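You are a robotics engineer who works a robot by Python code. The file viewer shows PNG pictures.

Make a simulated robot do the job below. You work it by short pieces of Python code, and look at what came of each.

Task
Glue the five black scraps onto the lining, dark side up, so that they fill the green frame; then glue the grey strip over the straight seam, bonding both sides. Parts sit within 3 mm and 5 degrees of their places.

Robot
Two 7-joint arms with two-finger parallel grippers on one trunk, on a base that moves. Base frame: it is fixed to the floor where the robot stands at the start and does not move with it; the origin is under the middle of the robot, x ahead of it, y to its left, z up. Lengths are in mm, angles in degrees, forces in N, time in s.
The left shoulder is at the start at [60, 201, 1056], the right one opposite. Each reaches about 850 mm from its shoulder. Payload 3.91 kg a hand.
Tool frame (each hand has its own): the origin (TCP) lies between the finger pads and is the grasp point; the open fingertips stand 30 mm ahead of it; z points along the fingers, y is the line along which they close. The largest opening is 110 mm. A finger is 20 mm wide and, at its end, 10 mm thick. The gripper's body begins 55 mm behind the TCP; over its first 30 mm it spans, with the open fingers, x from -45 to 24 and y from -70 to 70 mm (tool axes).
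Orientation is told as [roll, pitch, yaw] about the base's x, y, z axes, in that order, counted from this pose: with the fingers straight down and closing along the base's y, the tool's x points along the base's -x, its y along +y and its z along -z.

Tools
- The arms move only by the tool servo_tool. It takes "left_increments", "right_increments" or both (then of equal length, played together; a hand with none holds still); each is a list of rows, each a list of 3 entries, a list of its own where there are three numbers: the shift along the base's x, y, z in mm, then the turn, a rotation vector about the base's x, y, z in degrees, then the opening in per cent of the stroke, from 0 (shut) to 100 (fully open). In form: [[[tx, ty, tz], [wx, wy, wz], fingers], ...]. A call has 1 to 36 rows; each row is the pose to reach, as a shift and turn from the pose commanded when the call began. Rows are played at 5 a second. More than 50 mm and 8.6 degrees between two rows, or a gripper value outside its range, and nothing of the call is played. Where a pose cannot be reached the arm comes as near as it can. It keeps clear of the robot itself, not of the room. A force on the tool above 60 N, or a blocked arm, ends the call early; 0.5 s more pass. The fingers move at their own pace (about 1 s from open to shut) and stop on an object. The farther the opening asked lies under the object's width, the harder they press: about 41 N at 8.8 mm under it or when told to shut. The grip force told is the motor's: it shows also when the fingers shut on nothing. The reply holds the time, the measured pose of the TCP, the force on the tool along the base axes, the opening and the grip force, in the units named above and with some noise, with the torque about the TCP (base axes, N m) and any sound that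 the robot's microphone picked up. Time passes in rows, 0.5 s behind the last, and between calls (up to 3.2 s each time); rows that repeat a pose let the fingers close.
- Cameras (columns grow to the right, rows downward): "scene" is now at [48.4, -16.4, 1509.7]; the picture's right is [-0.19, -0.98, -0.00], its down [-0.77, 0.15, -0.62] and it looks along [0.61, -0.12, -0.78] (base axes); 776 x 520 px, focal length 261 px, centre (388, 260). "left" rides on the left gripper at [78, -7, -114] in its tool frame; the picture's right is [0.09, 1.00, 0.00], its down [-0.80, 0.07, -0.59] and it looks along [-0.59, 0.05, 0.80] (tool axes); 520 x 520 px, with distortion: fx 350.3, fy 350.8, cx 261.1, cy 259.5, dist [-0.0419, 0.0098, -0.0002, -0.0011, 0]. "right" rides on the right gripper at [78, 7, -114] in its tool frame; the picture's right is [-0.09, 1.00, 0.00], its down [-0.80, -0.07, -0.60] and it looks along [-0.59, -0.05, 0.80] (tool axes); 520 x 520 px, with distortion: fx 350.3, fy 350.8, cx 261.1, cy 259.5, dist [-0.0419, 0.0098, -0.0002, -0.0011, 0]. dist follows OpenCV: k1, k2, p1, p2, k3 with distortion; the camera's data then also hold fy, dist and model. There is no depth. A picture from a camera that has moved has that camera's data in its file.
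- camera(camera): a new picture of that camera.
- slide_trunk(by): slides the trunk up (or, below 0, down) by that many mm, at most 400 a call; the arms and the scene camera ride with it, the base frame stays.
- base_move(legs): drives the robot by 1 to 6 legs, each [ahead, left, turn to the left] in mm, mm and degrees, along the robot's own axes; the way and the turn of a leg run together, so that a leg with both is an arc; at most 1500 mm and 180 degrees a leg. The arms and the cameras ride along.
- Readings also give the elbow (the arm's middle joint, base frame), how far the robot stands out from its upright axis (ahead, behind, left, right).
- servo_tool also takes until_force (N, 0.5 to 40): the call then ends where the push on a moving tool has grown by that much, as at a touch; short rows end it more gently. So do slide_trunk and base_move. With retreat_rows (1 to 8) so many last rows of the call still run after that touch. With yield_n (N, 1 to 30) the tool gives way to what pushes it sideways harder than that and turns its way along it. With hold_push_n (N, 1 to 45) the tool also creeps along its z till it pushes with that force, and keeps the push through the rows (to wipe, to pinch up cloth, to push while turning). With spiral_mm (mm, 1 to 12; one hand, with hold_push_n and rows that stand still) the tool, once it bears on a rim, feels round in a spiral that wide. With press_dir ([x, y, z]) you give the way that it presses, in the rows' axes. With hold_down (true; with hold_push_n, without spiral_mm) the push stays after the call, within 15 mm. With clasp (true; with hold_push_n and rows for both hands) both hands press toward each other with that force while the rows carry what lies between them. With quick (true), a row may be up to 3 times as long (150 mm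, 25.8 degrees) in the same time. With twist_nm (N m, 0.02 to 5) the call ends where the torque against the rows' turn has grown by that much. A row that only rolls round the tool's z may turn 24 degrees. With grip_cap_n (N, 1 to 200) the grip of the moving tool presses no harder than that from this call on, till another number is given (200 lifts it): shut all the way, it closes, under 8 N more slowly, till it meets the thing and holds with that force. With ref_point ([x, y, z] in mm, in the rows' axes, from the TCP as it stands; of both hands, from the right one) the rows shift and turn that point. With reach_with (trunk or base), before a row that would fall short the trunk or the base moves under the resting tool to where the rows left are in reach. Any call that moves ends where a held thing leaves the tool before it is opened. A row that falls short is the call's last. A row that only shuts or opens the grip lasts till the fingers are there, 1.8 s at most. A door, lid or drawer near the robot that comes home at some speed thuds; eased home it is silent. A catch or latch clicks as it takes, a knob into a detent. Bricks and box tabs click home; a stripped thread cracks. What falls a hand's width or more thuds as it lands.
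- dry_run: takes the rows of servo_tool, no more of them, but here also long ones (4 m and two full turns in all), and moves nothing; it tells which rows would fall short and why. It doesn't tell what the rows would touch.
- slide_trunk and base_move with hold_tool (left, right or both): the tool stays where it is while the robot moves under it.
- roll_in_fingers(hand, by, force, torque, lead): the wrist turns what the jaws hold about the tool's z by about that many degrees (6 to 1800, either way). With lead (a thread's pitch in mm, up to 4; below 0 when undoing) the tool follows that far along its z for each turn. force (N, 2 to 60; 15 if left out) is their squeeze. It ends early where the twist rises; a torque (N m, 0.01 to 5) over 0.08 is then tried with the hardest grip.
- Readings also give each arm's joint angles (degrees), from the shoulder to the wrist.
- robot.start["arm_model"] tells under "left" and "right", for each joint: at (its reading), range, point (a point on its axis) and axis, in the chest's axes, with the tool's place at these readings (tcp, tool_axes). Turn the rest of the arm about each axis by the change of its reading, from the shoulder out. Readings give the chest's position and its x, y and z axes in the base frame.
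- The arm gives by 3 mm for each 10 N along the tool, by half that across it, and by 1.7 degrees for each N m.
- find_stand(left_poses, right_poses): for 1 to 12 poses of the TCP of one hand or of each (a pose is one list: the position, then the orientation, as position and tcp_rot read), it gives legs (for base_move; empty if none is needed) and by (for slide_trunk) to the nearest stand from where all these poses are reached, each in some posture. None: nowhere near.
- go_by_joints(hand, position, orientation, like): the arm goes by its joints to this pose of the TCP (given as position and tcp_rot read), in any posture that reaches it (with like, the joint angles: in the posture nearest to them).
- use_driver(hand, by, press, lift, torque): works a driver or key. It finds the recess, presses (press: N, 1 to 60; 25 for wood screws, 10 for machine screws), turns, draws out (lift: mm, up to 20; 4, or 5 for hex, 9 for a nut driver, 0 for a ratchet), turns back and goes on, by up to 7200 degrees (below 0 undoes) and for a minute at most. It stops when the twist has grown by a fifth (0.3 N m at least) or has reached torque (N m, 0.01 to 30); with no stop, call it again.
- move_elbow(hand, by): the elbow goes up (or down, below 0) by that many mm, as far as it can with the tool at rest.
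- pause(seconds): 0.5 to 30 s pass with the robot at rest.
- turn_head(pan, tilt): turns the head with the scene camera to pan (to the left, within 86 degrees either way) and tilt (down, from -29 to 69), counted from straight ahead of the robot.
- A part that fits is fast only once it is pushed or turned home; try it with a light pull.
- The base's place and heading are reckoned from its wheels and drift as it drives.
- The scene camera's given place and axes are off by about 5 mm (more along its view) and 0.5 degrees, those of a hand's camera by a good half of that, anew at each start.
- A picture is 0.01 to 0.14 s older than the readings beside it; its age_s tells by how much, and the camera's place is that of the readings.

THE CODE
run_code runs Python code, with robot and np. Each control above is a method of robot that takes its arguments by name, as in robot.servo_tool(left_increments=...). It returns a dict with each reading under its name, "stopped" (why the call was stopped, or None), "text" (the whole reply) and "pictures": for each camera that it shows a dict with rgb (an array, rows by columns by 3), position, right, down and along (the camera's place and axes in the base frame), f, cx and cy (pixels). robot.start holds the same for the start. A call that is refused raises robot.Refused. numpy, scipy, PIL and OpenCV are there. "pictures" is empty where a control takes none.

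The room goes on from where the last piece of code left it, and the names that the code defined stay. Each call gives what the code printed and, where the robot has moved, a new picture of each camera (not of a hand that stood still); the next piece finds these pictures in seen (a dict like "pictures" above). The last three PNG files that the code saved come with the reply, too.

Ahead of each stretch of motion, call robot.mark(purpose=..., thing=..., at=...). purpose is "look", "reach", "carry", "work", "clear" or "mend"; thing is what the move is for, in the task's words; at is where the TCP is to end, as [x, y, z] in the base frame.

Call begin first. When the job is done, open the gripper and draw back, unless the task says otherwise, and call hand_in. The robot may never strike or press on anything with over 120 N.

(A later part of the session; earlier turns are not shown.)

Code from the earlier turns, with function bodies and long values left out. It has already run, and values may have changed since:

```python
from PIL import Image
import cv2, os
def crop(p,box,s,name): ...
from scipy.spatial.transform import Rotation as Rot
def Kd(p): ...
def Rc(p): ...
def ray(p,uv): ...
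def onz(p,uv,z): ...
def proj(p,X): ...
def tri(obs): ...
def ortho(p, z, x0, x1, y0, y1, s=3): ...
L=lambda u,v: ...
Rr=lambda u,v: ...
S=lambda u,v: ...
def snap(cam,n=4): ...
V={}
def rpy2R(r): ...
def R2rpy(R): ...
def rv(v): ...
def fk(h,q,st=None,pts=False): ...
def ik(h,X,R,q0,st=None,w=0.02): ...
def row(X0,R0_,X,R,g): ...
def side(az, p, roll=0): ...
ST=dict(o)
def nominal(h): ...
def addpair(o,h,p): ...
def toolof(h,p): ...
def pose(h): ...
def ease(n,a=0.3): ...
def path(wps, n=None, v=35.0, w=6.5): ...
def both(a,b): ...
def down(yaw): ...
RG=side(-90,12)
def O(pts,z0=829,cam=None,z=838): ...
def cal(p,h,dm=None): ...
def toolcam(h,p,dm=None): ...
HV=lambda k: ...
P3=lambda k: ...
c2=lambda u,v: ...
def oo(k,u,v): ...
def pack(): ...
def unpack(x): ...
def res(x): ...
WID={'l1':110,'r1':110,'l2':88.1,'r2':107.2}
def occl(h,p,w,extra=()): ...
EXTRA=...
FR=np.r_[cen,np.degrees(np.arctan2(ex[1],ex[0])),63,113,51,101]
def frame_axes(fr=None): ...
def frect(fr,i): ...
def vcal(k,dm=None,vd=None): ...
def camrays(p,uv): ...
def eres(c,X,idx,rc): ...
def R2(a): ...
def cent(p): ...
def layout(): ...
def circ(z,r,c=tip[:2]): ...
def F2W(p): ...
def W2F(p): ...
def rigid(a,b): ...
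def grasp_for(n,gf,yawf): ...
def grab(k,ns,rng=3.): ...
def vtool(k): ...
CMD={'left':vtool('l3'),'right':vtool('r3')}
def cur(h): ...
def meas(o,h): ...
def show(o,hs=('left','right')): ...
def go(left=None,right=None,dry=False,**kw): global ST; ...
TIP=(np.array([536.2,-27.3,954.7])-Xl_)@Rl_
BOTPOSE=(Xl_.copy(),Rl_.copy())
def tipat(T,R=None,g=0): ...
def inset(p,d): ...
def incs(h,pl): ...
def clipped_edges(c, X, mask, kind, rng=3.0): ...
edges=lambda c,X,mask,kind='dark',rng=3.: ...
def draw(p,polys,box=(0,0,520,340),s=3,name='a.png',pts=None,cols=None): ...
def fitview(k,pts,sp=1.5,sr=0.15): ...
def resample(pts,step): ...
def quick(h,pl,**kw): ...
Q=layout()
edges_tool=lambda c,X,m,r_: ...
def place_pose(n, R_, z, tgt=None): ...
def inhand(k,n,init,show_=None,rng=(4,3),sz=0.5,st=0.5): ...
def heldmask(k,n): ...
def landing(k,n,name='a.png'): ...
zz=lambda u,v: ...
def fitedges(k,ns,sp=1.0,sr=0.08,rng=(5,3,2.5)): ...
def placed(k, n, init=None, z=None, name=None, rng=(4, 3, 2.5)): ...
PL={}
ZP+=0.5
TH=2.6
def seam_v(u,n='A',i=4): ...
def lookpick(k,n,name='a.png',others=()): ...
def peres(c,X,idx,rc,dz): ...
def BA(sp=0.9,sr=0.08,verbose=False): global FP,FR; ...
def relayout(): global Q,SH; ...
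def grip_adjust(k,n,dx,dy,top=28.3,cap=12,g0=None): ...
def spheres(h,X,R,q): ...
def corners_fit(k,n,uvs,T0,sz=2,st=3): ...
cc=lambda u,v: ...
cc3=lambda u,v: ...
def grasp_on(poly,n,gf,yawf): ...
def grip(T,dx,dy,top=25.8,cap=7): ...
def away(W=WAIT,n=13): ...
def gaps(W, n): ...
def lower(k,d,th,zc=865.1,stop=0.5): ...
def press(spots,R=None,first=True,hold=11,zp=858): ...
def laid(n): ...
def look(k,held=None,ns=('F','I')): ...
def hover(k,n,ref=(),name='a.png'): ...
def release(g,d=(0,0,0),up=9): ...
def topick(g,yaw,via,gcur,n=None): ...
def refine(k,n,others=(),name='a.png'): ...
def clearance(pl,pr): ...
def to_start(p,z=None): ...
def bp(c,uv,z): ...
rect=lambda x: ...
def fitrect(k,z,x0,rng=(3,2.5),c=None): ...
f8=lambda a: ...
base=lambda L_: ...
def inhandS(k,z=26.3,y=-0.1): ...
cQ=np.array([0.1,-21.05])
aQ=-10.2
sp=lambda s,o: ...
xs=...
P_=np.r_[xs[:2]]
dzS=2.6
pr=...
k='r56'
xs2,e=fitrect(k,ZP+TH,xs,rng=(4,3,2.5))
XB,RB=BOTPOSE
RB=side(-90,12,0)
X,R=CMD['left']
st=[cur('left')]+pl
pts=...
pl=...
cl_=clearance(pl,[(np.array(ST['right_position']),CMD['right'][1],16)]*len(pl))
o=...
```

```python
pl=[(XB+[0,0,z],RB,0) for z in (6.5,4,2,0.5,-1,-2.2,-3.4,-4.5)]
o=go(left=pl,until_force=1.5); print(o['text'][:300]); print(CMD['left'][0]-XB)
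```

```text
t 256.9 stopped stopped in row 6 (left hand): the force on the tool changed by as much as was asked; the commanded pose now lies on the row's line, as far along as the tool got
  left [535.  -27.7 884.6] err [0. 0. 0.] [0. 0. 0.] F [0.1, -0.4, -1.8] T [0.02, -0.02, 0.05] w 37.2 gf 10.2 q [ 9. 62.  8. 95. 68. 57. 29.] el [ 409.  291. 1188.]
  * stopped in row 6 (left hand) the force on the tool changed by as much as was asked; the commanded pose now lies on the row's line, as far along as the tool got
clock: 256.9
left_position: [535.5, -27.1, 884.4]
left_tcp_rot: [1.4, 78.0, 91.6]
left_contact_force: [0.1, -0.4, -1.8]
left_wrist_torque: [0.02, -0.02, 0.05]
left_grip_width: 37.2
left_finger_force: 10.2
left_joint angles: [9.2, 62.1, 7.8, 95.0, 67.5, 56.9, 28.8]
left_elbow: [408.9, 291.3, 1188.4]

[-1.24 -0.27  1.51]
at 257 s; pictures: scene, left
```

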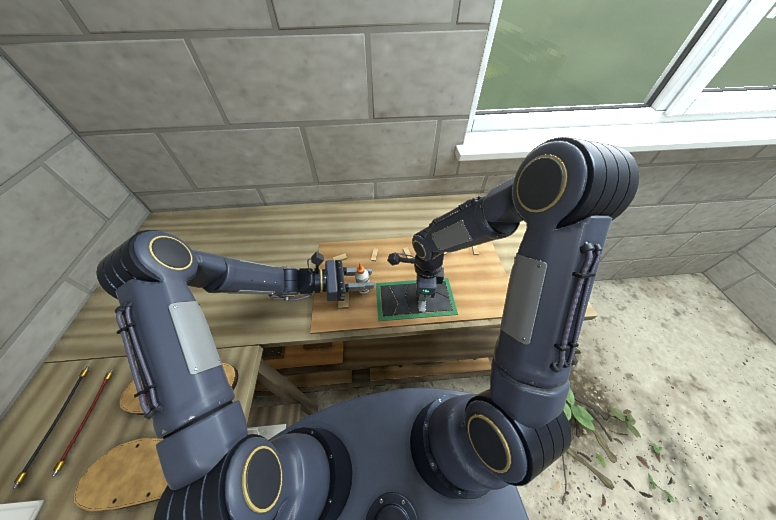

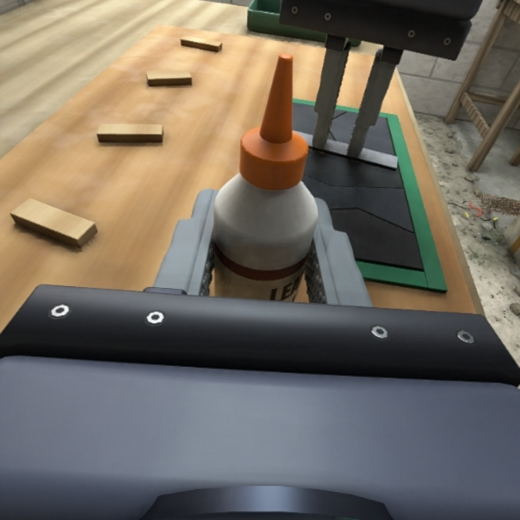

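```python
X,R=CMD['left']; X=X+[0,0,-1.5]
o=go(left=[(X+[0,0,0.6],R,0),(X,R,0),(X,R,0),(X,R,0)]); fz=o['left_mean force'][2]; print(fz)
if fz>-0.4 or o['left_position'][2]<883.6:
    zt=R[:,2]; XE=np.array([470,190,990.]); RE=side(-80,35,0)
    pl=[(X,R,70)]*4+path([(X,R,70),(X-zt*30,R,70),(X-zt*75+[0,0,6],R,70),(X+[-25,140,60],side(-86,22,0),70),(XE,RE,70)],n=17)
    o=robot.dry_run(left_increments=incs('left',pl)); print(o['text'])
    robot.mark(purpose="clear",thing="glue bottle",at=[float(a) for a in XE])
    o=go(left=pl[:4])
    print(ST['left_grip_width'])
    if ST['left_grip_width']>55: o=go(left=pl[4:])
```

```text
t 257.7 stopped None
  left [535.  -27.5 884.7] err [-0.   0.2  1.6] [-0.  -0.1 -0. ] F [0.6, -0.1, 2.9] T [0.02, 0.0, 0.0] w 37.2 gf 10.6 q [ 9. 62.  8. 95. 68. 57. 29.] el [ 410.  292. 1186.]
  * left_mean force [0.25, -0.63, 2.92]
  * right_mean force [0.59, -0.02, 1.01]
2.92
every row is in reach
t 259.5 stopped None
  left [534.9 -27.  885.1] err [-0.1  0.6  2. ] [ 0.1  0.1 -0. ] F [0.9, 0.0, 0.0] T [0.01, 0.0, 0.0] w 77.1 gf 0.1 q [ 9. 62.  8. 95. 68. 57. 29.] el [ 408.  292. 1187.]
  * left_mean force [0.06, 0.05, -0.14]
  * right_mean force [-0.2, -1.01, 1.46]
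77.1
t 263.3 stopped None
  left [472.1 192.3 989.1] err [ 2.1  2.3 -0.9] [-0.2 -0.  -0.3] F [0.3, -0.5, 0.8] T [-0.01, 0.02, 0.01] w 77.1 gf 0.1 q [ 15.  22. -10. 110.  44.  63.  48.] el [ 235.  329. 1339.]
at 263 s; pictures: scene, left
```

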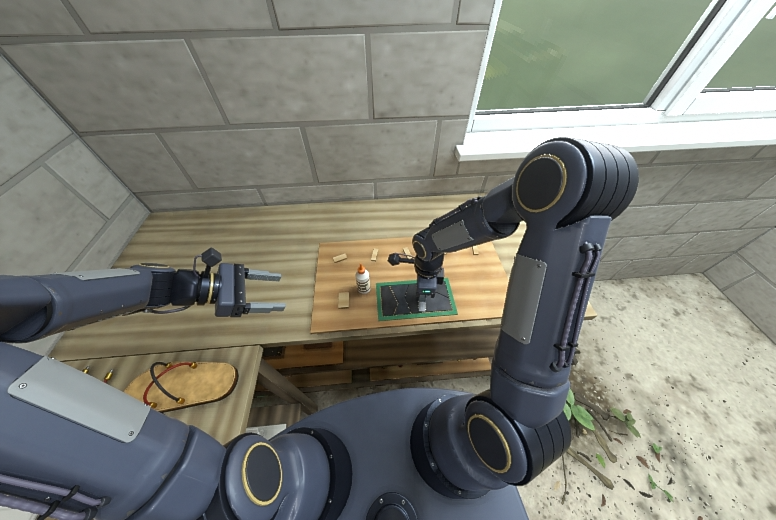

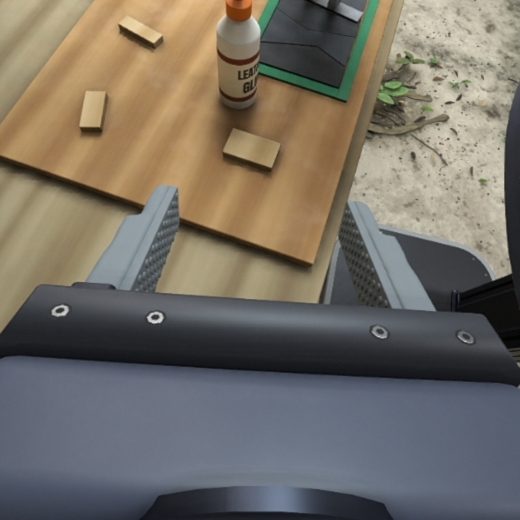

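```python
print(ST['right_position'],ST['right_tcp_rot'],ST['right_contact_force'])
CMD['right']=(np.array(ST['right_position'],float),CMD['right'][1]); X,R=CMD['right']; XS_=X.copy()
robot.mark(purpose="work",thing="grey strip",at=[float(a) for a in X])
o=go(right=[(X-[0,0,z],R,16) for z in (2,4,5.5,5.5,5.5)])
o=robot.pause(seconds=30); print(o['clock'],o['right_mean force'])
o=robot.pause(seconds=18); print(o['clock'],o['right_mean force']); ST=dict(o)
def stripfit(k,x0,name=None):
    V[k]=snap('right'); WID[k]=ST['right_grip_width']
    EXTRA[k]=[cv2.convexHull(proj(vcal(k),np.r_[np.c_[F2W(Q['S']),[ZP+TH]*4],np.c_[F2W(Q['S']),[ZP]*4]]).astype(np.int32))[:,0]]
    fitedges(k,('F','I','pE','pA','pD'),rng=(4,3,2.5))
    x,e=fitrect(k,ZP+TH,x0,rng=(4,3,2.5)); print('centre',W2F(x[None,:2]),'aim',cQ,'angle',x[2]-FR[2],'tool',W2F(vtool(k)[0][None,:2]),vtool(k)[0][2])
    if name: draw(vcal(k),[P3('F'),np.c_[rect(x),[ZP+TH]*4]],box=(60,0,480,320),s=3,name=name,cols=[(255,0,0),(255,255,0)])
    return x
xs3=stripfit('r57',xs2)
a=[np.array(Image.fromarray(V[k]['rgb']).crop((60,0,420,240)).resize((1080,720),Image.BICUBIC)) for k in ('r56','r57')]
Image.fromarray(np.vstack(a)).save('a.png')
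```

```text
[471.4, -190.5, 871.0] [-0.1, -0.2, -106.3] [-0.2, -1.4, 1.8]
t 264.4 stopped None
  right [ 471.1 -190.9  869.6] err [-0.3 -0.4  4.1] [-0.2  0.1 -0.1] F [-2.7, -3.0, 15.7] T [-0.05, 0.04, 0.02] w 18.0 gf 0.3 q [-12.  36. -10. 113. -26.  36. 132.] el [ 306. -266. 1330.]
  * left_mean force [-0.13, -0.18, -0.24]
  * right_mean force [-1.25, -3.03, 15.96]
294.4 [-1.68, -2.64, 15.31]
312.4 [-1.43, -2.18, 15.13]
r57 [ 0.72  0.36  0.51  0.02 -0.08  0.05] [('F', [(0, 154, 0.3), (2, 138, -0.3)]), ('I', [(0, 118, -0.0), (2, 117, -0.4)]), ('pE', [(0, 21, -0.8), (2, 31, 0.9), (3, 57, 0.3), (4, 62, -0.6)]), ('pA', [(0, 4, 0.8), (3, 6, 0.1)]), ('pD', [(1, 27, -0.7), (3, 3, 0.1)])]
r57 838.4052166344156 [ 470.75 -191.55  -16.24   97.95   18.17] [(0, 14, 0.01), (1, 31, -0.0), (2, 14, 0.04), (3, 69, 0.01)]
centre [[  0.65 -21.09]] aim [  0.1  -21.05] angle -10.140031511525635 tool [[  1.7  -19.98]] 868.7486652230493
at 312 s; pictures: scene, a.png
```

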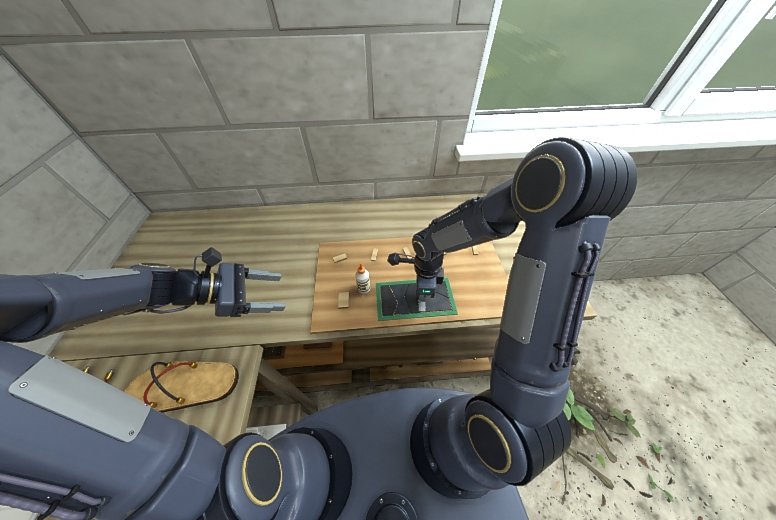

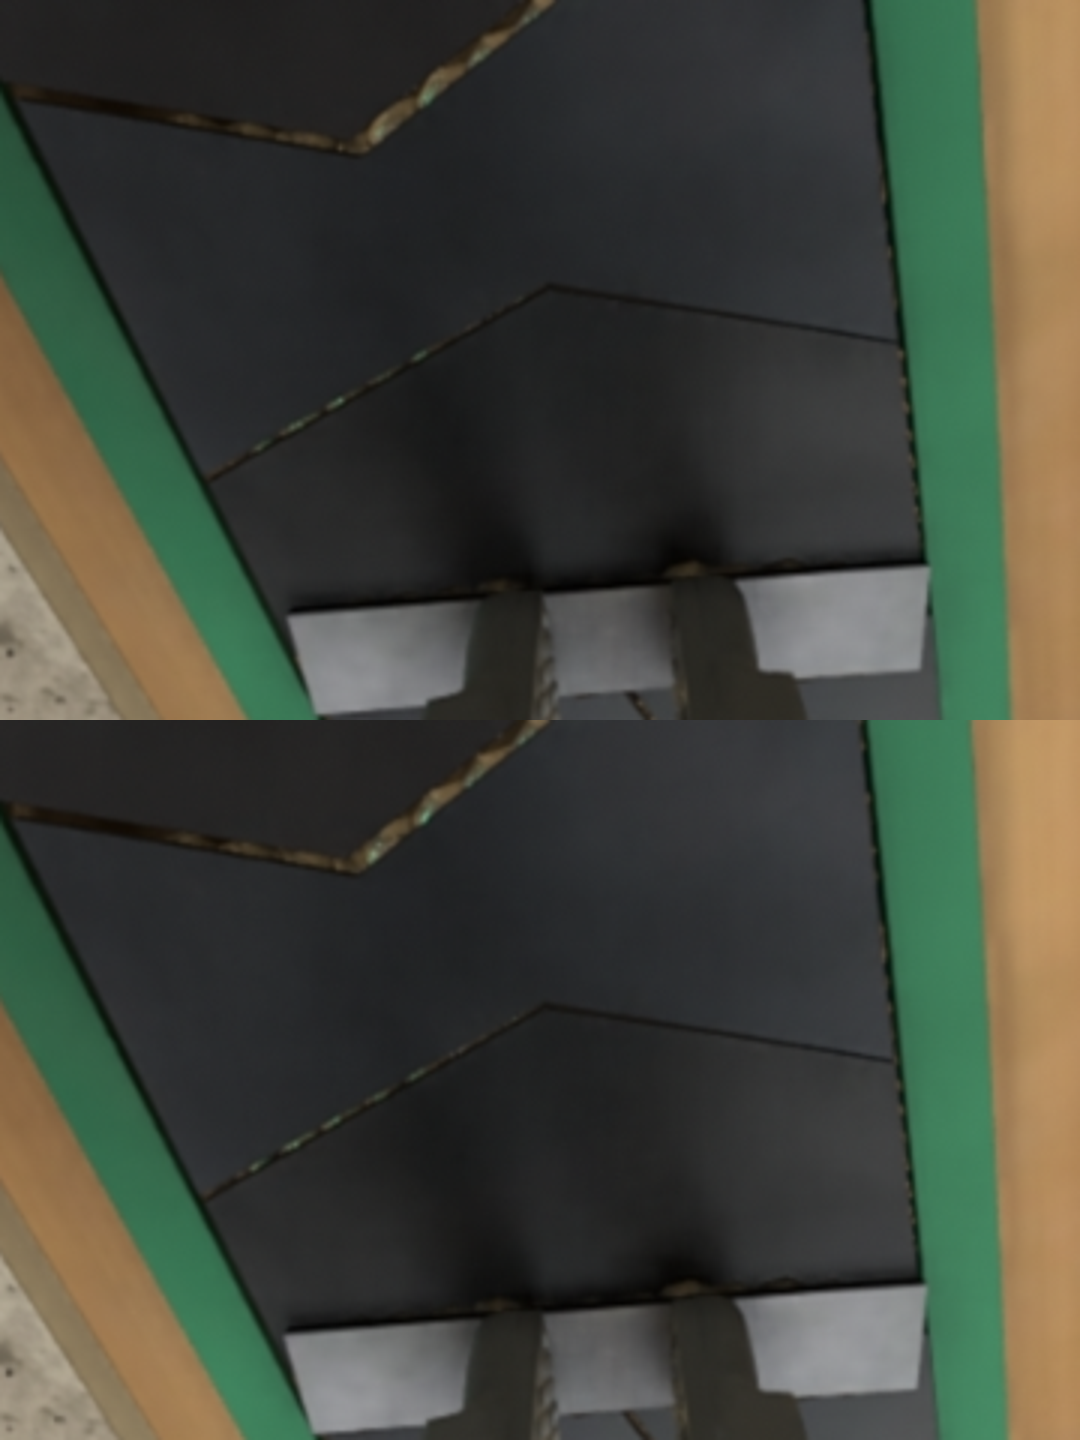

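```python
X,R=CMD['right']; ew=np.r_[R2(aQ+FR[2])@[1,0],0]; Xa=X+[0,0,3.4]
robot.mark(purpose="work",thing="grey strip (light test of the bond)",at=[float(a) for a in Xa-3.5*ew])
o=go(right=[(X+[0,0,2],R,16),(Xa,R,16)]+[(Xa-s*ew,R,16) for s in (1.2,2.4,3.5,3.5,3.5,3.5)])
xs4=stripfit('r58',xs3,'a.png')
```

```text
t 314.1 stopped None
  right [ 471.7 -189.8  869.5] err [ 3.7 -0.3  0.6] [-0.3 -0.1 -0.2] F [3.2, -2.1, 6.8] T [-0.09, -0.07, 0.02] w 17.3 gf 0.0 q [-12.  35. -10. 114. -26.  35. 132.] el [ 303. -264. 1330.]
  * left_mean force [-0.15, 0.07, -0.06]
  * right_mean force [3.42, -1.83, 5.88]
r58 [-0.18 -0.72  0.09  0.02  0.02  0.2 ] [('F', [(0, 154, 0.1), (2, 138, 0.2)]), ('I', [(0, 117, -0.1), (2, 117, 0.0)]), ('pE', [(0, 21, -0.5), (2, 33, 0.9), (3, 56, 0.2), (4, 62, -0.3)]), ('pA', [(0, 3, 0.2), (3, 4, -0.5)]), ('pD', [(1, 27, -0.8)])]
r58 838.4052166344156 [ 470.5  -191.51  -16.1    98.03   18.19] [(0, 14, 0.02), (1, 32, -0.03), (2, 14, 0.02), (3, 70, 0.01)]
centre [[  0.4  -21.08]] aim [  0.1  -21.05] angle -10.003328171504435 tool [[  0.89 -19.68]] 868.9396461216559
at 314 s; pictures: scene, a.png
```

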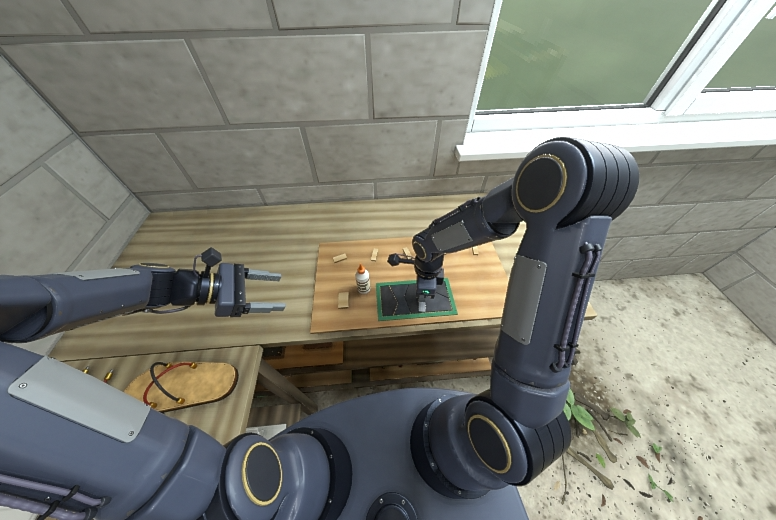

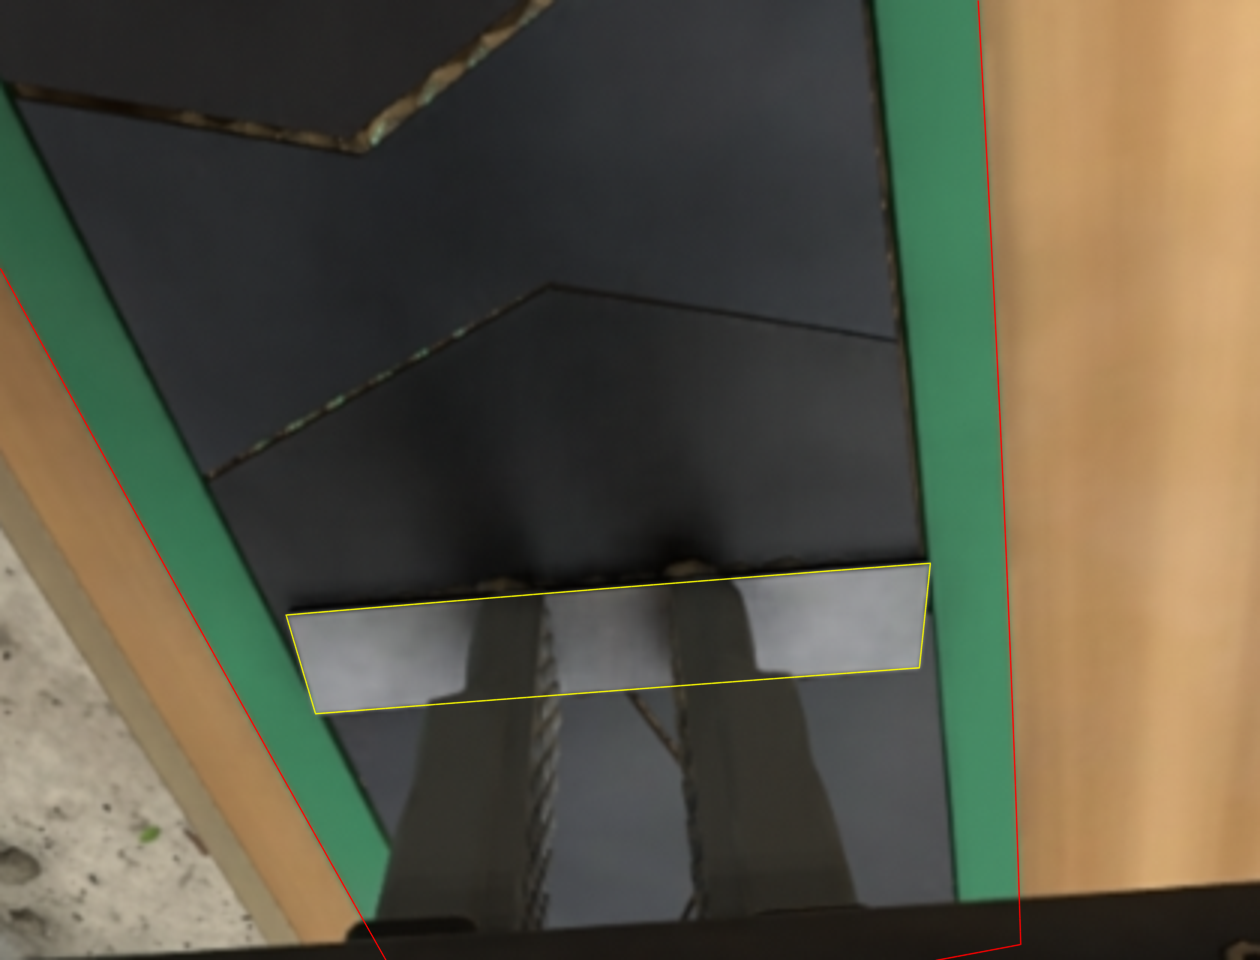

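```python
for k in ('r56','r57','r58'):
    fitedges(k,('F','I'),rng=(3,2.5))
    for n in 'BE': placed(k,n,init=PL[n],rng=(3,2.5))
    x,e=fitrect(k,ZP+TH,xs3,rng=(3,2.5)); print('strip',W2F(x[None,:2]),x[2]-FR[2])
a=[np.array(Image.fromarray(V[k]['rgb']).crop((330,0,400,300)).resize((280,1200),Image.BICUBIC)) for k in ('r56','r57','r58')]
b=[np.array(Image.fromarray(V[k]['rgb']).crop((50,20,200,320)).resize((600,1200),Image.BICUBIC)) for k in ('r57','r58')]
g=lambda im:(255*(im/255.)**0.6).astype(np.uint8)
Image.fromarray(g(np.hstack(a))).save('a.png'); Image.fromarray(g(np.hstack(b))).save('b.png')
```

```text
r56 [ 0.42 -0.05  0.54  0.01 -0.01  0.04] [('F', [(0, 154, 0.2), (2, 138, -0.0)]), ('I', [(0, 117, -0.2), (2, 116, -0.1)])]
placed B off [ 0.46 -1.71] turn -0.07 [(0, 54, 0.5), (1, 34, 0.1), (2, 55, -0.3), (3, 67, 0.4), (4, 63, 0.2), (5, 56, 0.1)] [[49.5, 11.2], [49.7, 69.2], [-11.4, 49.5], [-48.8, 66.2], [-48.8, 18.0], [6.7, 29.7]]
placed E off [ 0.46 -1.71] turn 0.31 [(0, 20, 0.1), (2, 31, 0.1), (3, 57, 0.2), (4, 62, -0.3)] [[-48.9, 16.7], [-48.7, -13.4], [49.8, -30.5], [49.8, 10.2], [5.9, 28.8]]
r56 838.4052166344156 [ 470.7  -192.66  -16.18   98.     18.2 ] [(0, 14, -0.01), (1, 32, 0.0), (2, 15, 0.05), (3, 69, 0.0)]
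strip [[  0.72 -22.2 ]] -10.081370320479191
r57 [ 0.92 -0.1   0.54  0.01 -0.02  0.06] [('F', [(0, 154, 0.2), (2, 138, 0.0)]), ('I', [(0, 118, -0.2), (2, 116, -0.1)])]
placed B off [ 0.51 -1.11] turn -0.11 [(0, 54, 0.5), (1, 35, 0.1), (2, 55, -0.4), (3, 67, 0.4), (4, 63, -0.0), (5, 56, 0.1)] [[49.5, 11.8], [49.7, 69.8], [-11.4, 50.1], [-48.7, 66.8], [-48.8, 18.6], [6.7, 30.3]]
placed E off [ 0.47 -1.1 ] turn 0.33 [(0, 20, 0.1), (2, 31, -0.0), (3, 57, 0.2), (4, 62, -0.3)] [[-48.9, 17.3], [-48.7, -12.8], [49.8, -29.9], [49.8, 10.8], [5.9, 29.5]]
r57 838.4052166344156 [ 470.8  -192.05  -16.2    98.     18.18] [(0, 14, 0.01), (1, 31, 0.0), (2, 14, 0.04), (3, 69, 0.01)]
strip [[  0.75 -21.58]] -10.10319092539968
r58 [-0.12  0.01  0.14  0.02 -0.    0.08] [('F', [(0, 154, 0.2), (2, 138, -0.0)]), ('I', [(0, 117, -0.1), (2, 118, -0.1)])]
placed B off [0.01 0.22] turn -0.18 [(0, 54, 0.1), (1, 35, 0.1), (2, 55, -0.4), (3, 67, 0.0), (4, 63, 0.0), (5, 55, 0.1)] [[49.0, 13.0], [49.3, 71.0], [-11.9, 51.5], [-49.2, 68.2], [-49.3, 20.0], [6.2, 31.6]]
placed E off [ 0.14 -0.33] turn 0.13 [(0, 21, 0.1), (2, 32, 0.6), (3, 56, -0.0), (4, 62, -0.1)] [[-49.1, 18.3], [-49.0, -11.9], [49.4, -29.3], [49.5, 11.4], [5.7, 30.2]]
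r58 838.4052166344156 [ 470.46 -190.74  -16.23   98.06   18.2 ] [(0, 14, 0.02), (1, 32, -0.03), (2, 14, 0.02), (3, 70, 0.01)]
strip [[  0.28 -20.31]] -10.137750306170247
at 314 s; pictures: a.png, b.png
```

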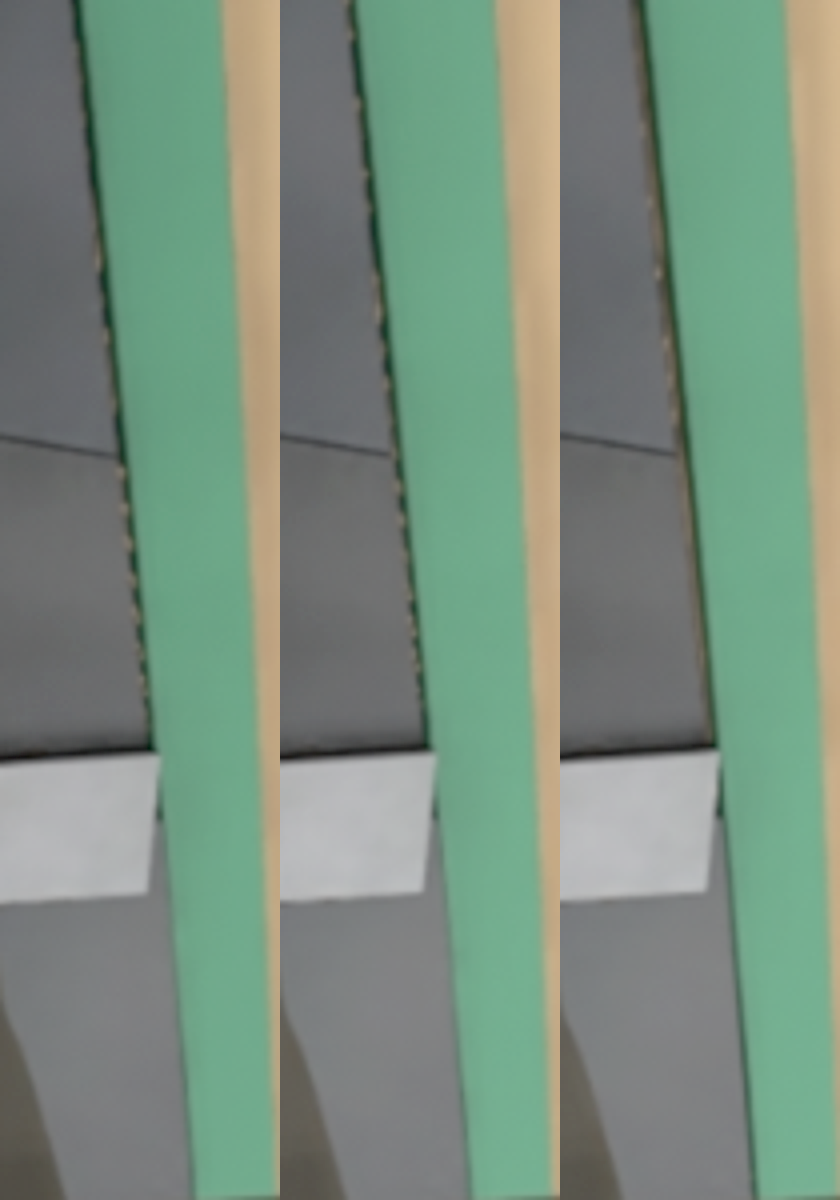

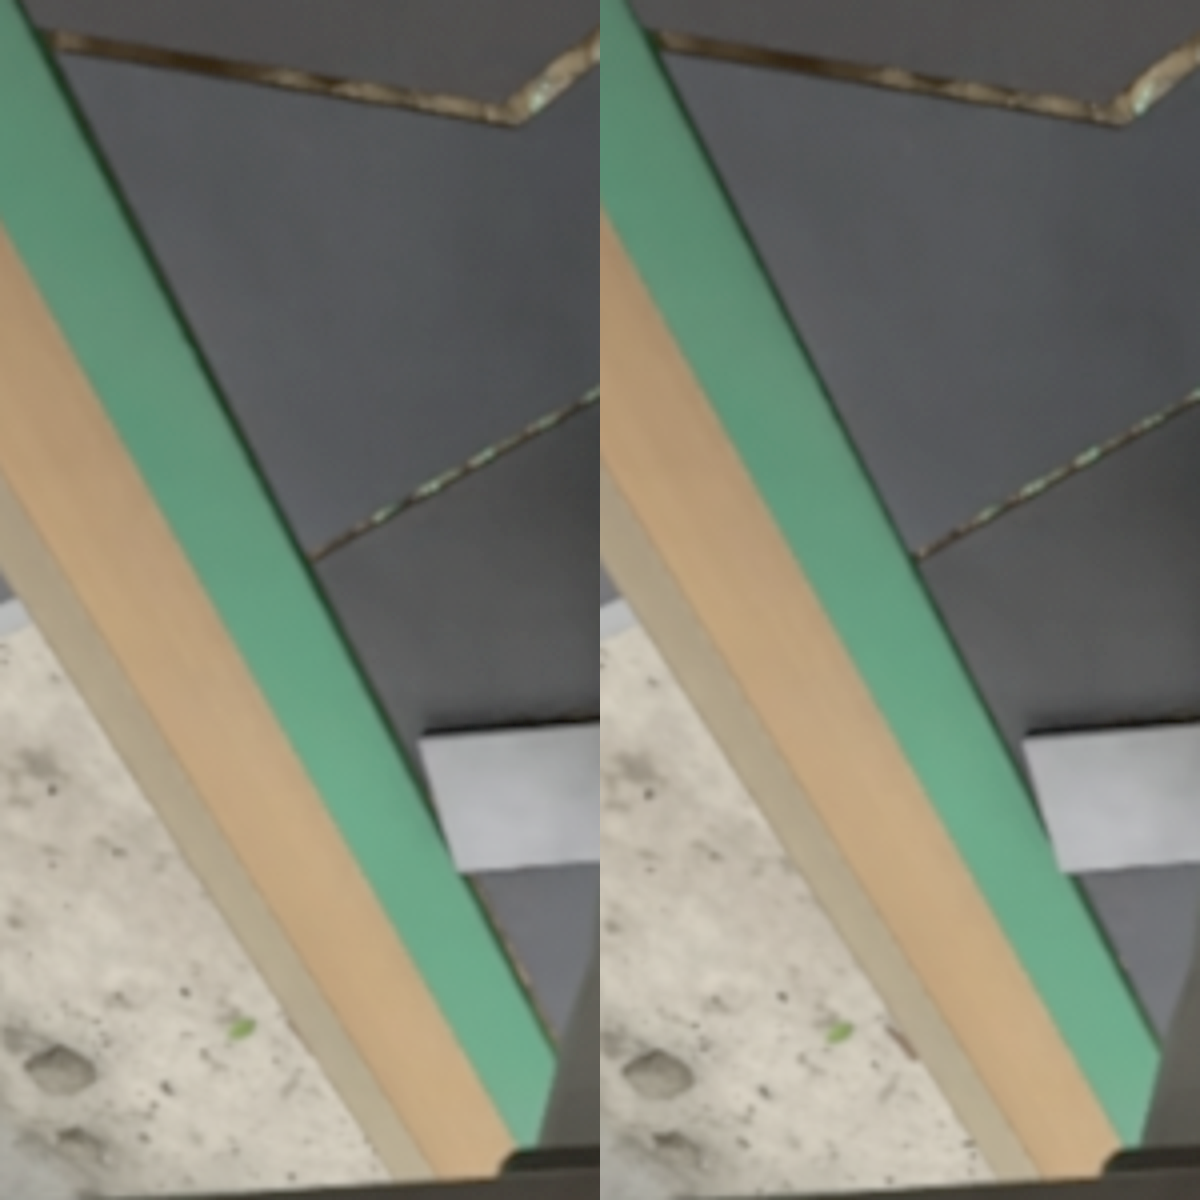

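```python
ks=[k for k in V if k[0]=='r' and 10<=int(k[1:])<=27]
ims=[]
for k in ks:
    im=np.array(Image.fromarray(V[k]['rgb']).crop((0,0,520,340)).resize((390,255))); cv2.putText(im,k+' w%.0f z%.1f'%(WID.get(k,-1),vtool(k)[0][2]),(4,20),0,0.6,(255,0,0),2); ims.append(im)
while len(ims)%4: ims.append(np.zeros_like(ims[0]))
Image.fromarray(np.vstack([np.hstack(ims[i:i+4]) for i in range(0,len(ims),4)])).save('a.png')
print(V['r15'].keys())
```

```text
dict_keys(['position', 'right', 'down', 'along', 'f', 'cx', 'cy', 'fy', 'dist', 'model', 'age_s', 'rgb'])
at 314 s; pictures: a.png
```

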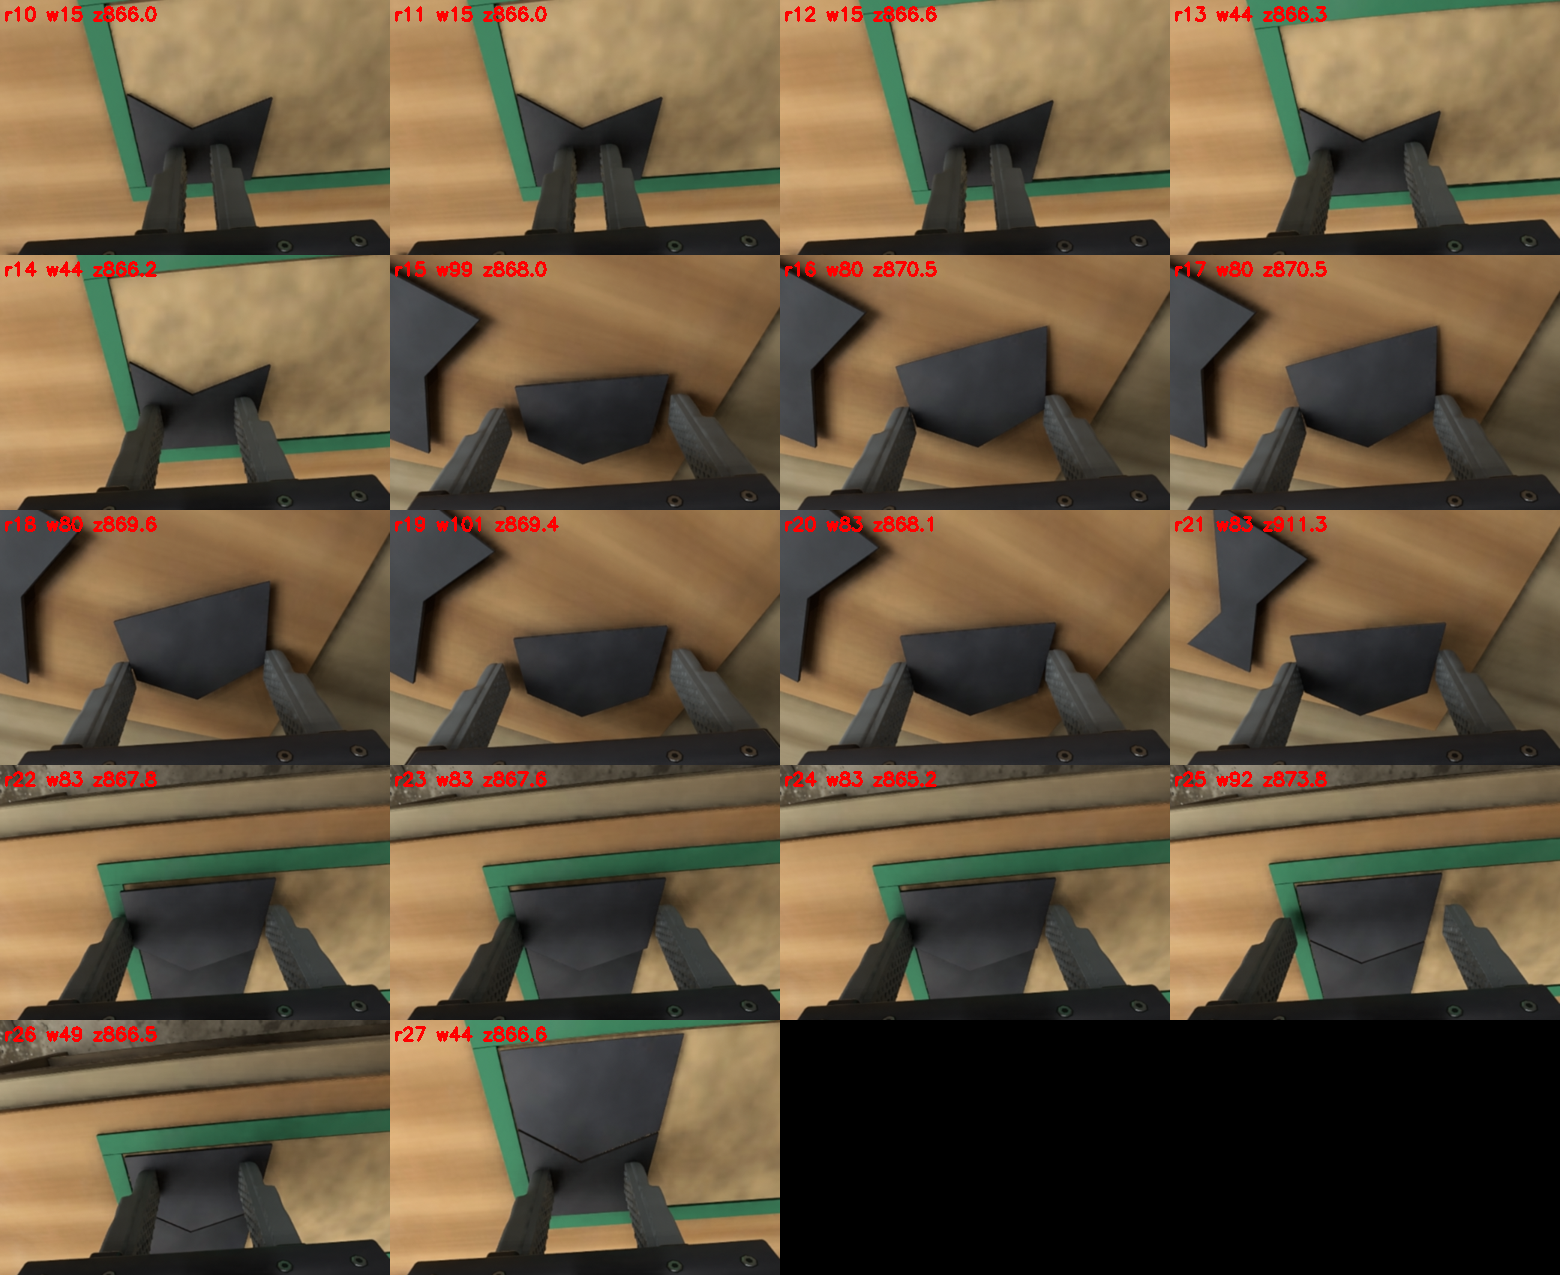

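```python
from scipy.ndimage import gaussian_filter
def orthoF(k,z,u0,u1,v0,v1,s=4):
    us=u1-(np.arange(int((u1-u0)*s))+.5)/s; vs=v1-(np.arange(int((v1-v0)*s))+.5)/s
    U,Vv=np.meshgrid(us,vs,indexing='ij'); W=F2W(np.c_[U.ravel(),Vv.ravel()]); uv=proj(vcal(k),np.c_[W,np.full(len(W),z)]).astype(np.float32)
    return cv2.remap(V[k]['rgb'],uv[:,0].reshape(U.shape),uv[:,1].reshape(U.shape),cv2.INTER_CUBIC)
ks=['r8','r9','r10','r11','r12','r13','r14','r27']; ref=None; ims=[]
for k in ks:
    try:
        fitedges(k,('F',),rng=(3,2.5)); Dk=placed(k,'D',init=PL['D'],rng=(3.5,3,2.5))
    except Exception as e: print(k,'fail',e); continue
    im=orthoF(k,833.2,-30,40,-5,40).astype(np.float32).sum(2); im=np.log(im+1); hp=(gaussian_filter(im,3)-gaussian_filter(im,14)).astype(np.float32)
    if ref is None: ref=hp
    r=cv2.matchTemplate(hp,ref[20:-20,20:-20],cv2.TM_CCOEFF_NORMED); i,j=np.unravel_index(r.argmax(),r.shape)
    print('>>>',k,'lining shift u,v',-(i-20)/4,-(j-20)/4,'corr',r.max().round(2),' D',(cent(Dk)-cent(PL['D'])).round(2))
    o_=orthoF(k,833.7,44,56,-40,30,s=12).copy(); cv2.putText(o_,k,(4,20),0,0.7,(255,0,0),2); ims.append(o_)
Image.fromarray(np.vstack(ims)).save('a.png')
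```

```text
r8 [0.23 0.21 0.06 0.01 0.   0.02] [('F', [(1, 100, 0.1), (2, 114, -0.0)])]
placed D off [0.78 0.47] turn -0.32 [(0, 37, 0.6), (1, 63, -0.2), (2, 29, 0.2), (3, 51, -0.1), (4, 43, -0.3)] [[-10.1, -98.6], [50.2, -99.5], [50.8, -30.4], [-1.8, -20.3], [12.7, -65.5]]
>>> r8 lining shift u,v 0.0 0.0 corr 1.0  D [0.27 0.85]
r9 [ 0.86 -0.03  0.62  0.01 -0.02  0.01] [('F', [(1, 131, 0.0), (2, 95, -0.0)])]
placed D off [ 0.69 -0.16] turn 0.06 [(0, 51, -0.3), (1, 12, -0.0), (2, 46, -0.2), (3, 54, -0.2), (4, 47, -0.1)] [[-10.0, -99.5], [50.3, -100.0], [50.5, -30.9], [-2.2, -21.1], [12.6, -66.2]]
>>> r9 lining shift u,v 1.75 -3.0 corr 0.45  D [0.18 0.21]
r10 [ 0.88 -0.17  0.71  0.01 -0.02  0.01] [('F', [(1, 131, 0.0), (2, 95, -0.0)])]
placed D off [ 0.67 -0.14] turn 0.03 [(0, 51, -0.3), (1, 13, 0.0), (2, 46, -0.3), (3, 54, -0.2), (4, 47, -0.1)] [[-10.0, -99.4], [50.3, -100.0], [50.5, -30.9], [-2.2, -21.0], [12.6, -66.2]]
>>> r10 lining shift u,v 1.75 -3.25 corr 0.37  D [0.16 0.23]
r11 [-0.12  0.39 -0.26  0.01  0.01  0.03] [('F', [(1, 132, 0.1), (2, 94, 0.0)])]
placed D off [ 0.67 -0.25] turn -0.0 [(0, 52, -0.4), (1, 13, -0.0), (2, 46, -0.4), (3, 54, -0.3), (4, 47, -0.2)] [[-10.0, -99.5], [50.3, -100.1], [50.5, -31.0], [-2.1, -21.1], [12.6, -66.3]]
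>>> r11 lining shift u,v 2.0 -3.75 corr 0.38  D [0.16 0.12]
r12 [ 0.84 -0.4   0.8  -0.01 -0.01  0.03] [('F', [(1, 130, 0.0), (2, 92, -0.0)])]
placed D off [-0.9   0.02] turn 0.0 [(0, 49, 0.1), (1, 12, -0.2), (2, 45, 0.1), (3, 53, -0.3), (4, 46, -0.2)] [[-11.6, -99.3], [48.7, -99.8], [49.0, -30.7], [-3.7, -20.9], [11.1, -66.0]]
>>> r12 lining shift u,v -0.25 -2.75 corr 0.4  D [-1.41  0.39]
r13 [ 0.4  -0.08  0.35  0.   -0.01  0.01] [('F', [(1, 118, 0.0), (2, 103, -0.0)])]
placed D off [-0.84 -0.33] turn 0.61 [(0, 25, -0.8), (1, 46, -0.0), (2, 23, -0.5), (3, 53, 0.2), (4, 45, -1.0)] [[-11.1, -100.0], [49.2, -99.9], [48.7, -30.8], [-4.1, -21.5], [11.1, -66.5]]
>>> r13 lining shift u,v -0.5 -3.0 corr 0.7  D [-1.35  0.04]
r14 [ 0.32  0.05  0.22  0.01 -0.01  0.  ] [('F', [(1, 118, 0.0), (2, 104, -0.0)])]
placed D off [ 0.5  -0.29] turn 0.06 [(0, 25, -0.5), (1, 46, 0.0), (2, 22, -0.3), (3, 52, -0.1), (4, 45, -0.0)] [[-10.1, -99.6], [50.2, -100.1], [50.3, -31.0], [-2.4, -21.2], [12.4, -66.3]]
>>> r14 lining shift u,v 0.0 -2.0 corr 0.76  D [-0.01  0.08]
r27 [ 0.61 -0.1   0.52 -0.   -0.01  0.02] [('F', [(1, 118, 0.0), (2, 102, -0.0)])]
placed D off [ 0.54 -0.08] turn -0.12 [(0, 23, 0.2), (1, 46, 0.0), (2, 19, 0.2), (3, 50, 0.0), (4, 44, 0.2)] [[-10.2, -99.3], [50.1, -100.0], [50.5, -30.9], [-2.2, -20.9], [12.5, -66.0]]
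>>> r27 lining shift u,v -0.75 -0.5 corr 0.89  D [0.03 0.3 ]
at 314 s; pictures: a.png
```

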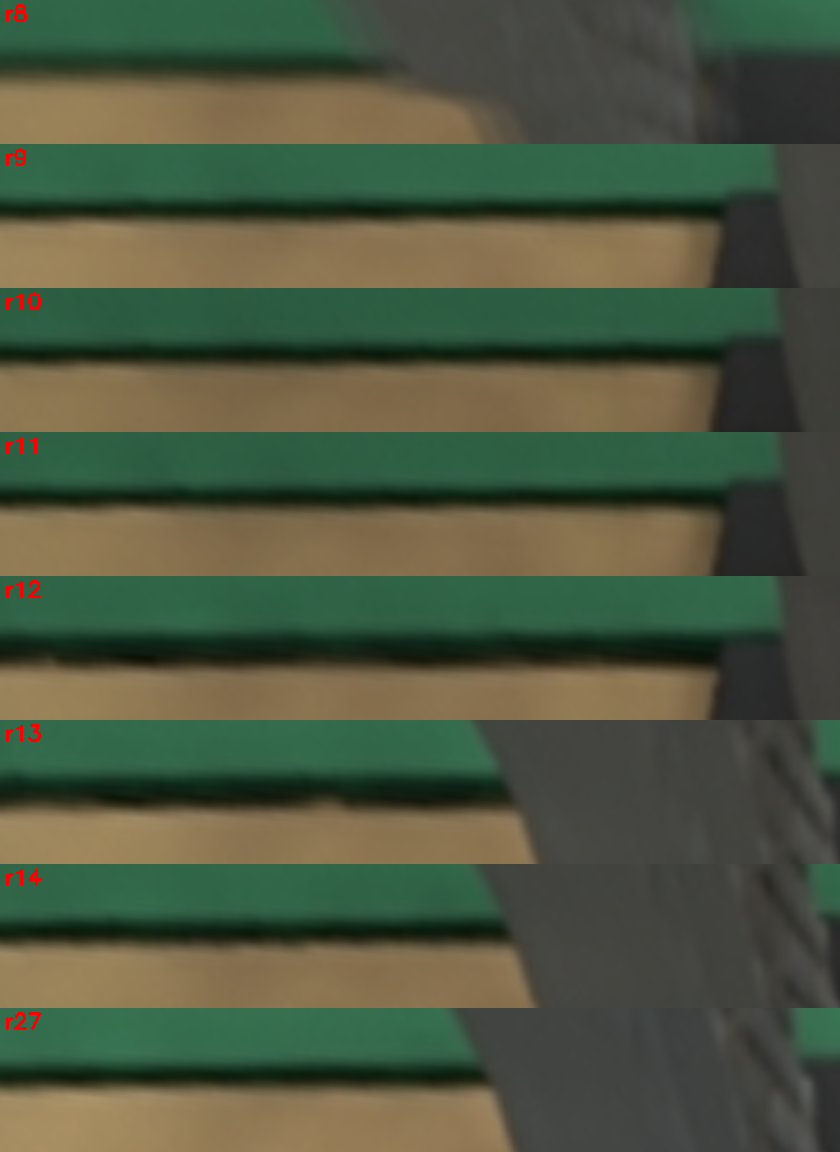

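```python
X,R=CMD['right']; Xc=np.r_[XS_[:2]-1.0*ew[:2]+[0,-0.6],0]
robot.mark(purpose="reach",thing="grey strip (light test of the bond)",at=[470.5,-191.5,867.4])
pr=[(np.r_[Xc[:2],872.5],R,16),(np.r_[Xc[:2],877],R,16)]+[(np.r_[Xc[:2],878],R,97)]*3+[(np.r_[Xc[:2],z],R,97) for z in (876,873,870.5,869.4,869.4)]
o=go(right=pr,grip_cap_n=200)
def state(k,name=None):
    V[k]=snap('right'); WID[k]=ST['right_grip_width']
    EXTRA[k]=[cv2.convexHull(proj(vcal(k),np.r_[np.c_[F2W(Q['S']),[ZP+TH]*4],np.c_[F2W(Q['S']),[ZP]*4]]).astype(np.int32))[:,0]]
    fitedges(k,('F',),rng=(4,3,2.5)); out={n:cent(placed(k,n,init=PL[n],rng=(3.5,3,2.5)))-cent(PL[n]) for n in 'BEAD'}
    print({n:v.round(2).tolist() for n,v in out.items()},'tool',W2F(vtool(k)[0][None,:2]),vtool(k)[0][2])
    if name: crop(V[k],(60,0,480,320),3,name)
state('r59','a.png'); x,e=fitrect('r59',ZP+TH,xs4,rng=(4,3,2.5)); print('strip',W2F(x[None,:2]),x[2]-FR[2])
```

```text
t 316.2 stopped None
  right [ 471.5 -192.3  866.4] err [ 1.1 -1.4 -3. ] [-0.4  0.1 -0.1] F [-0.5, 0.0, -0.1] T [-0.03, 0.0, 0.01] w 107.0 gf 0.1 q [-12.  36. -10. 114. -26.  35. 132.] el [ 306. -265. 1329.]
r59 [-0.34  0.04  1.64  0.01  0.01  0.05] [('F', [(0, 129, -0.0), (2, 87, -0.0)])]
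placed B off [-0.46 -1.61] turn -0.29 [(0, 53, -0.3), (1, 33, 0.2), (2, 56, -0.6), (3, 68, -0.4), (4, 64, 0.3), (5, 56, 0.1)] [[48.4, 11.1], [48.9, 69.1], [-12.3, 49.7], [-49.6, 66.5], [-49.8, 18.3], [5.7, 29.8]]
placed E off [-0.37 -1.64] turn 0.06 [(0, 19, -0.3), (2, 31, -0.3), (3, 57, 0.2), (4, 63, -0.2)] [[-49.6, 17.0], [-49.6, -13.1], [48.9, -30.7], [49.0, 10.1], [5.2, 28.9]]
placed A off [ 0.03 -0.24] turn -1.01 [(0, 27, -0.1), (2, 2, -0.1), (3, 24, -0.5)] [[-48.8, -12.5], [-50.1, -99.2], [-13.2, -99.9], [10.1, -66.9], [-3.8, -21.6]]
placed D off [-0.36 -1.44] turn -0.09 [(1, 23, 0.1), (3, 24, 0.1), (4, 1, 0.3)] [[-11.1, -100.7], [49.2, -101.3], [49.6, -32.2], [-3.1, -22.3], [11.6, -67.4]]
{'B': [-0.49, -1.21], 'E': [-0.33, -1.1], 'A': [-0.85, -0.19], 'D': [-0.86, -1.07]} tool [[  0.82 -21.7 ]] 867.3976438000981
r59 838.4052166344156 [ 363.77 -161.41  -16.34  318.77   18.2 ] [(1, 101, 0.01), (2, 15, -0.04), (3, 108, 0.01)]
strip [[-108.93   -2.49]] -10.24182726924008
at 316 s; pictures: scene, right, a.png
```

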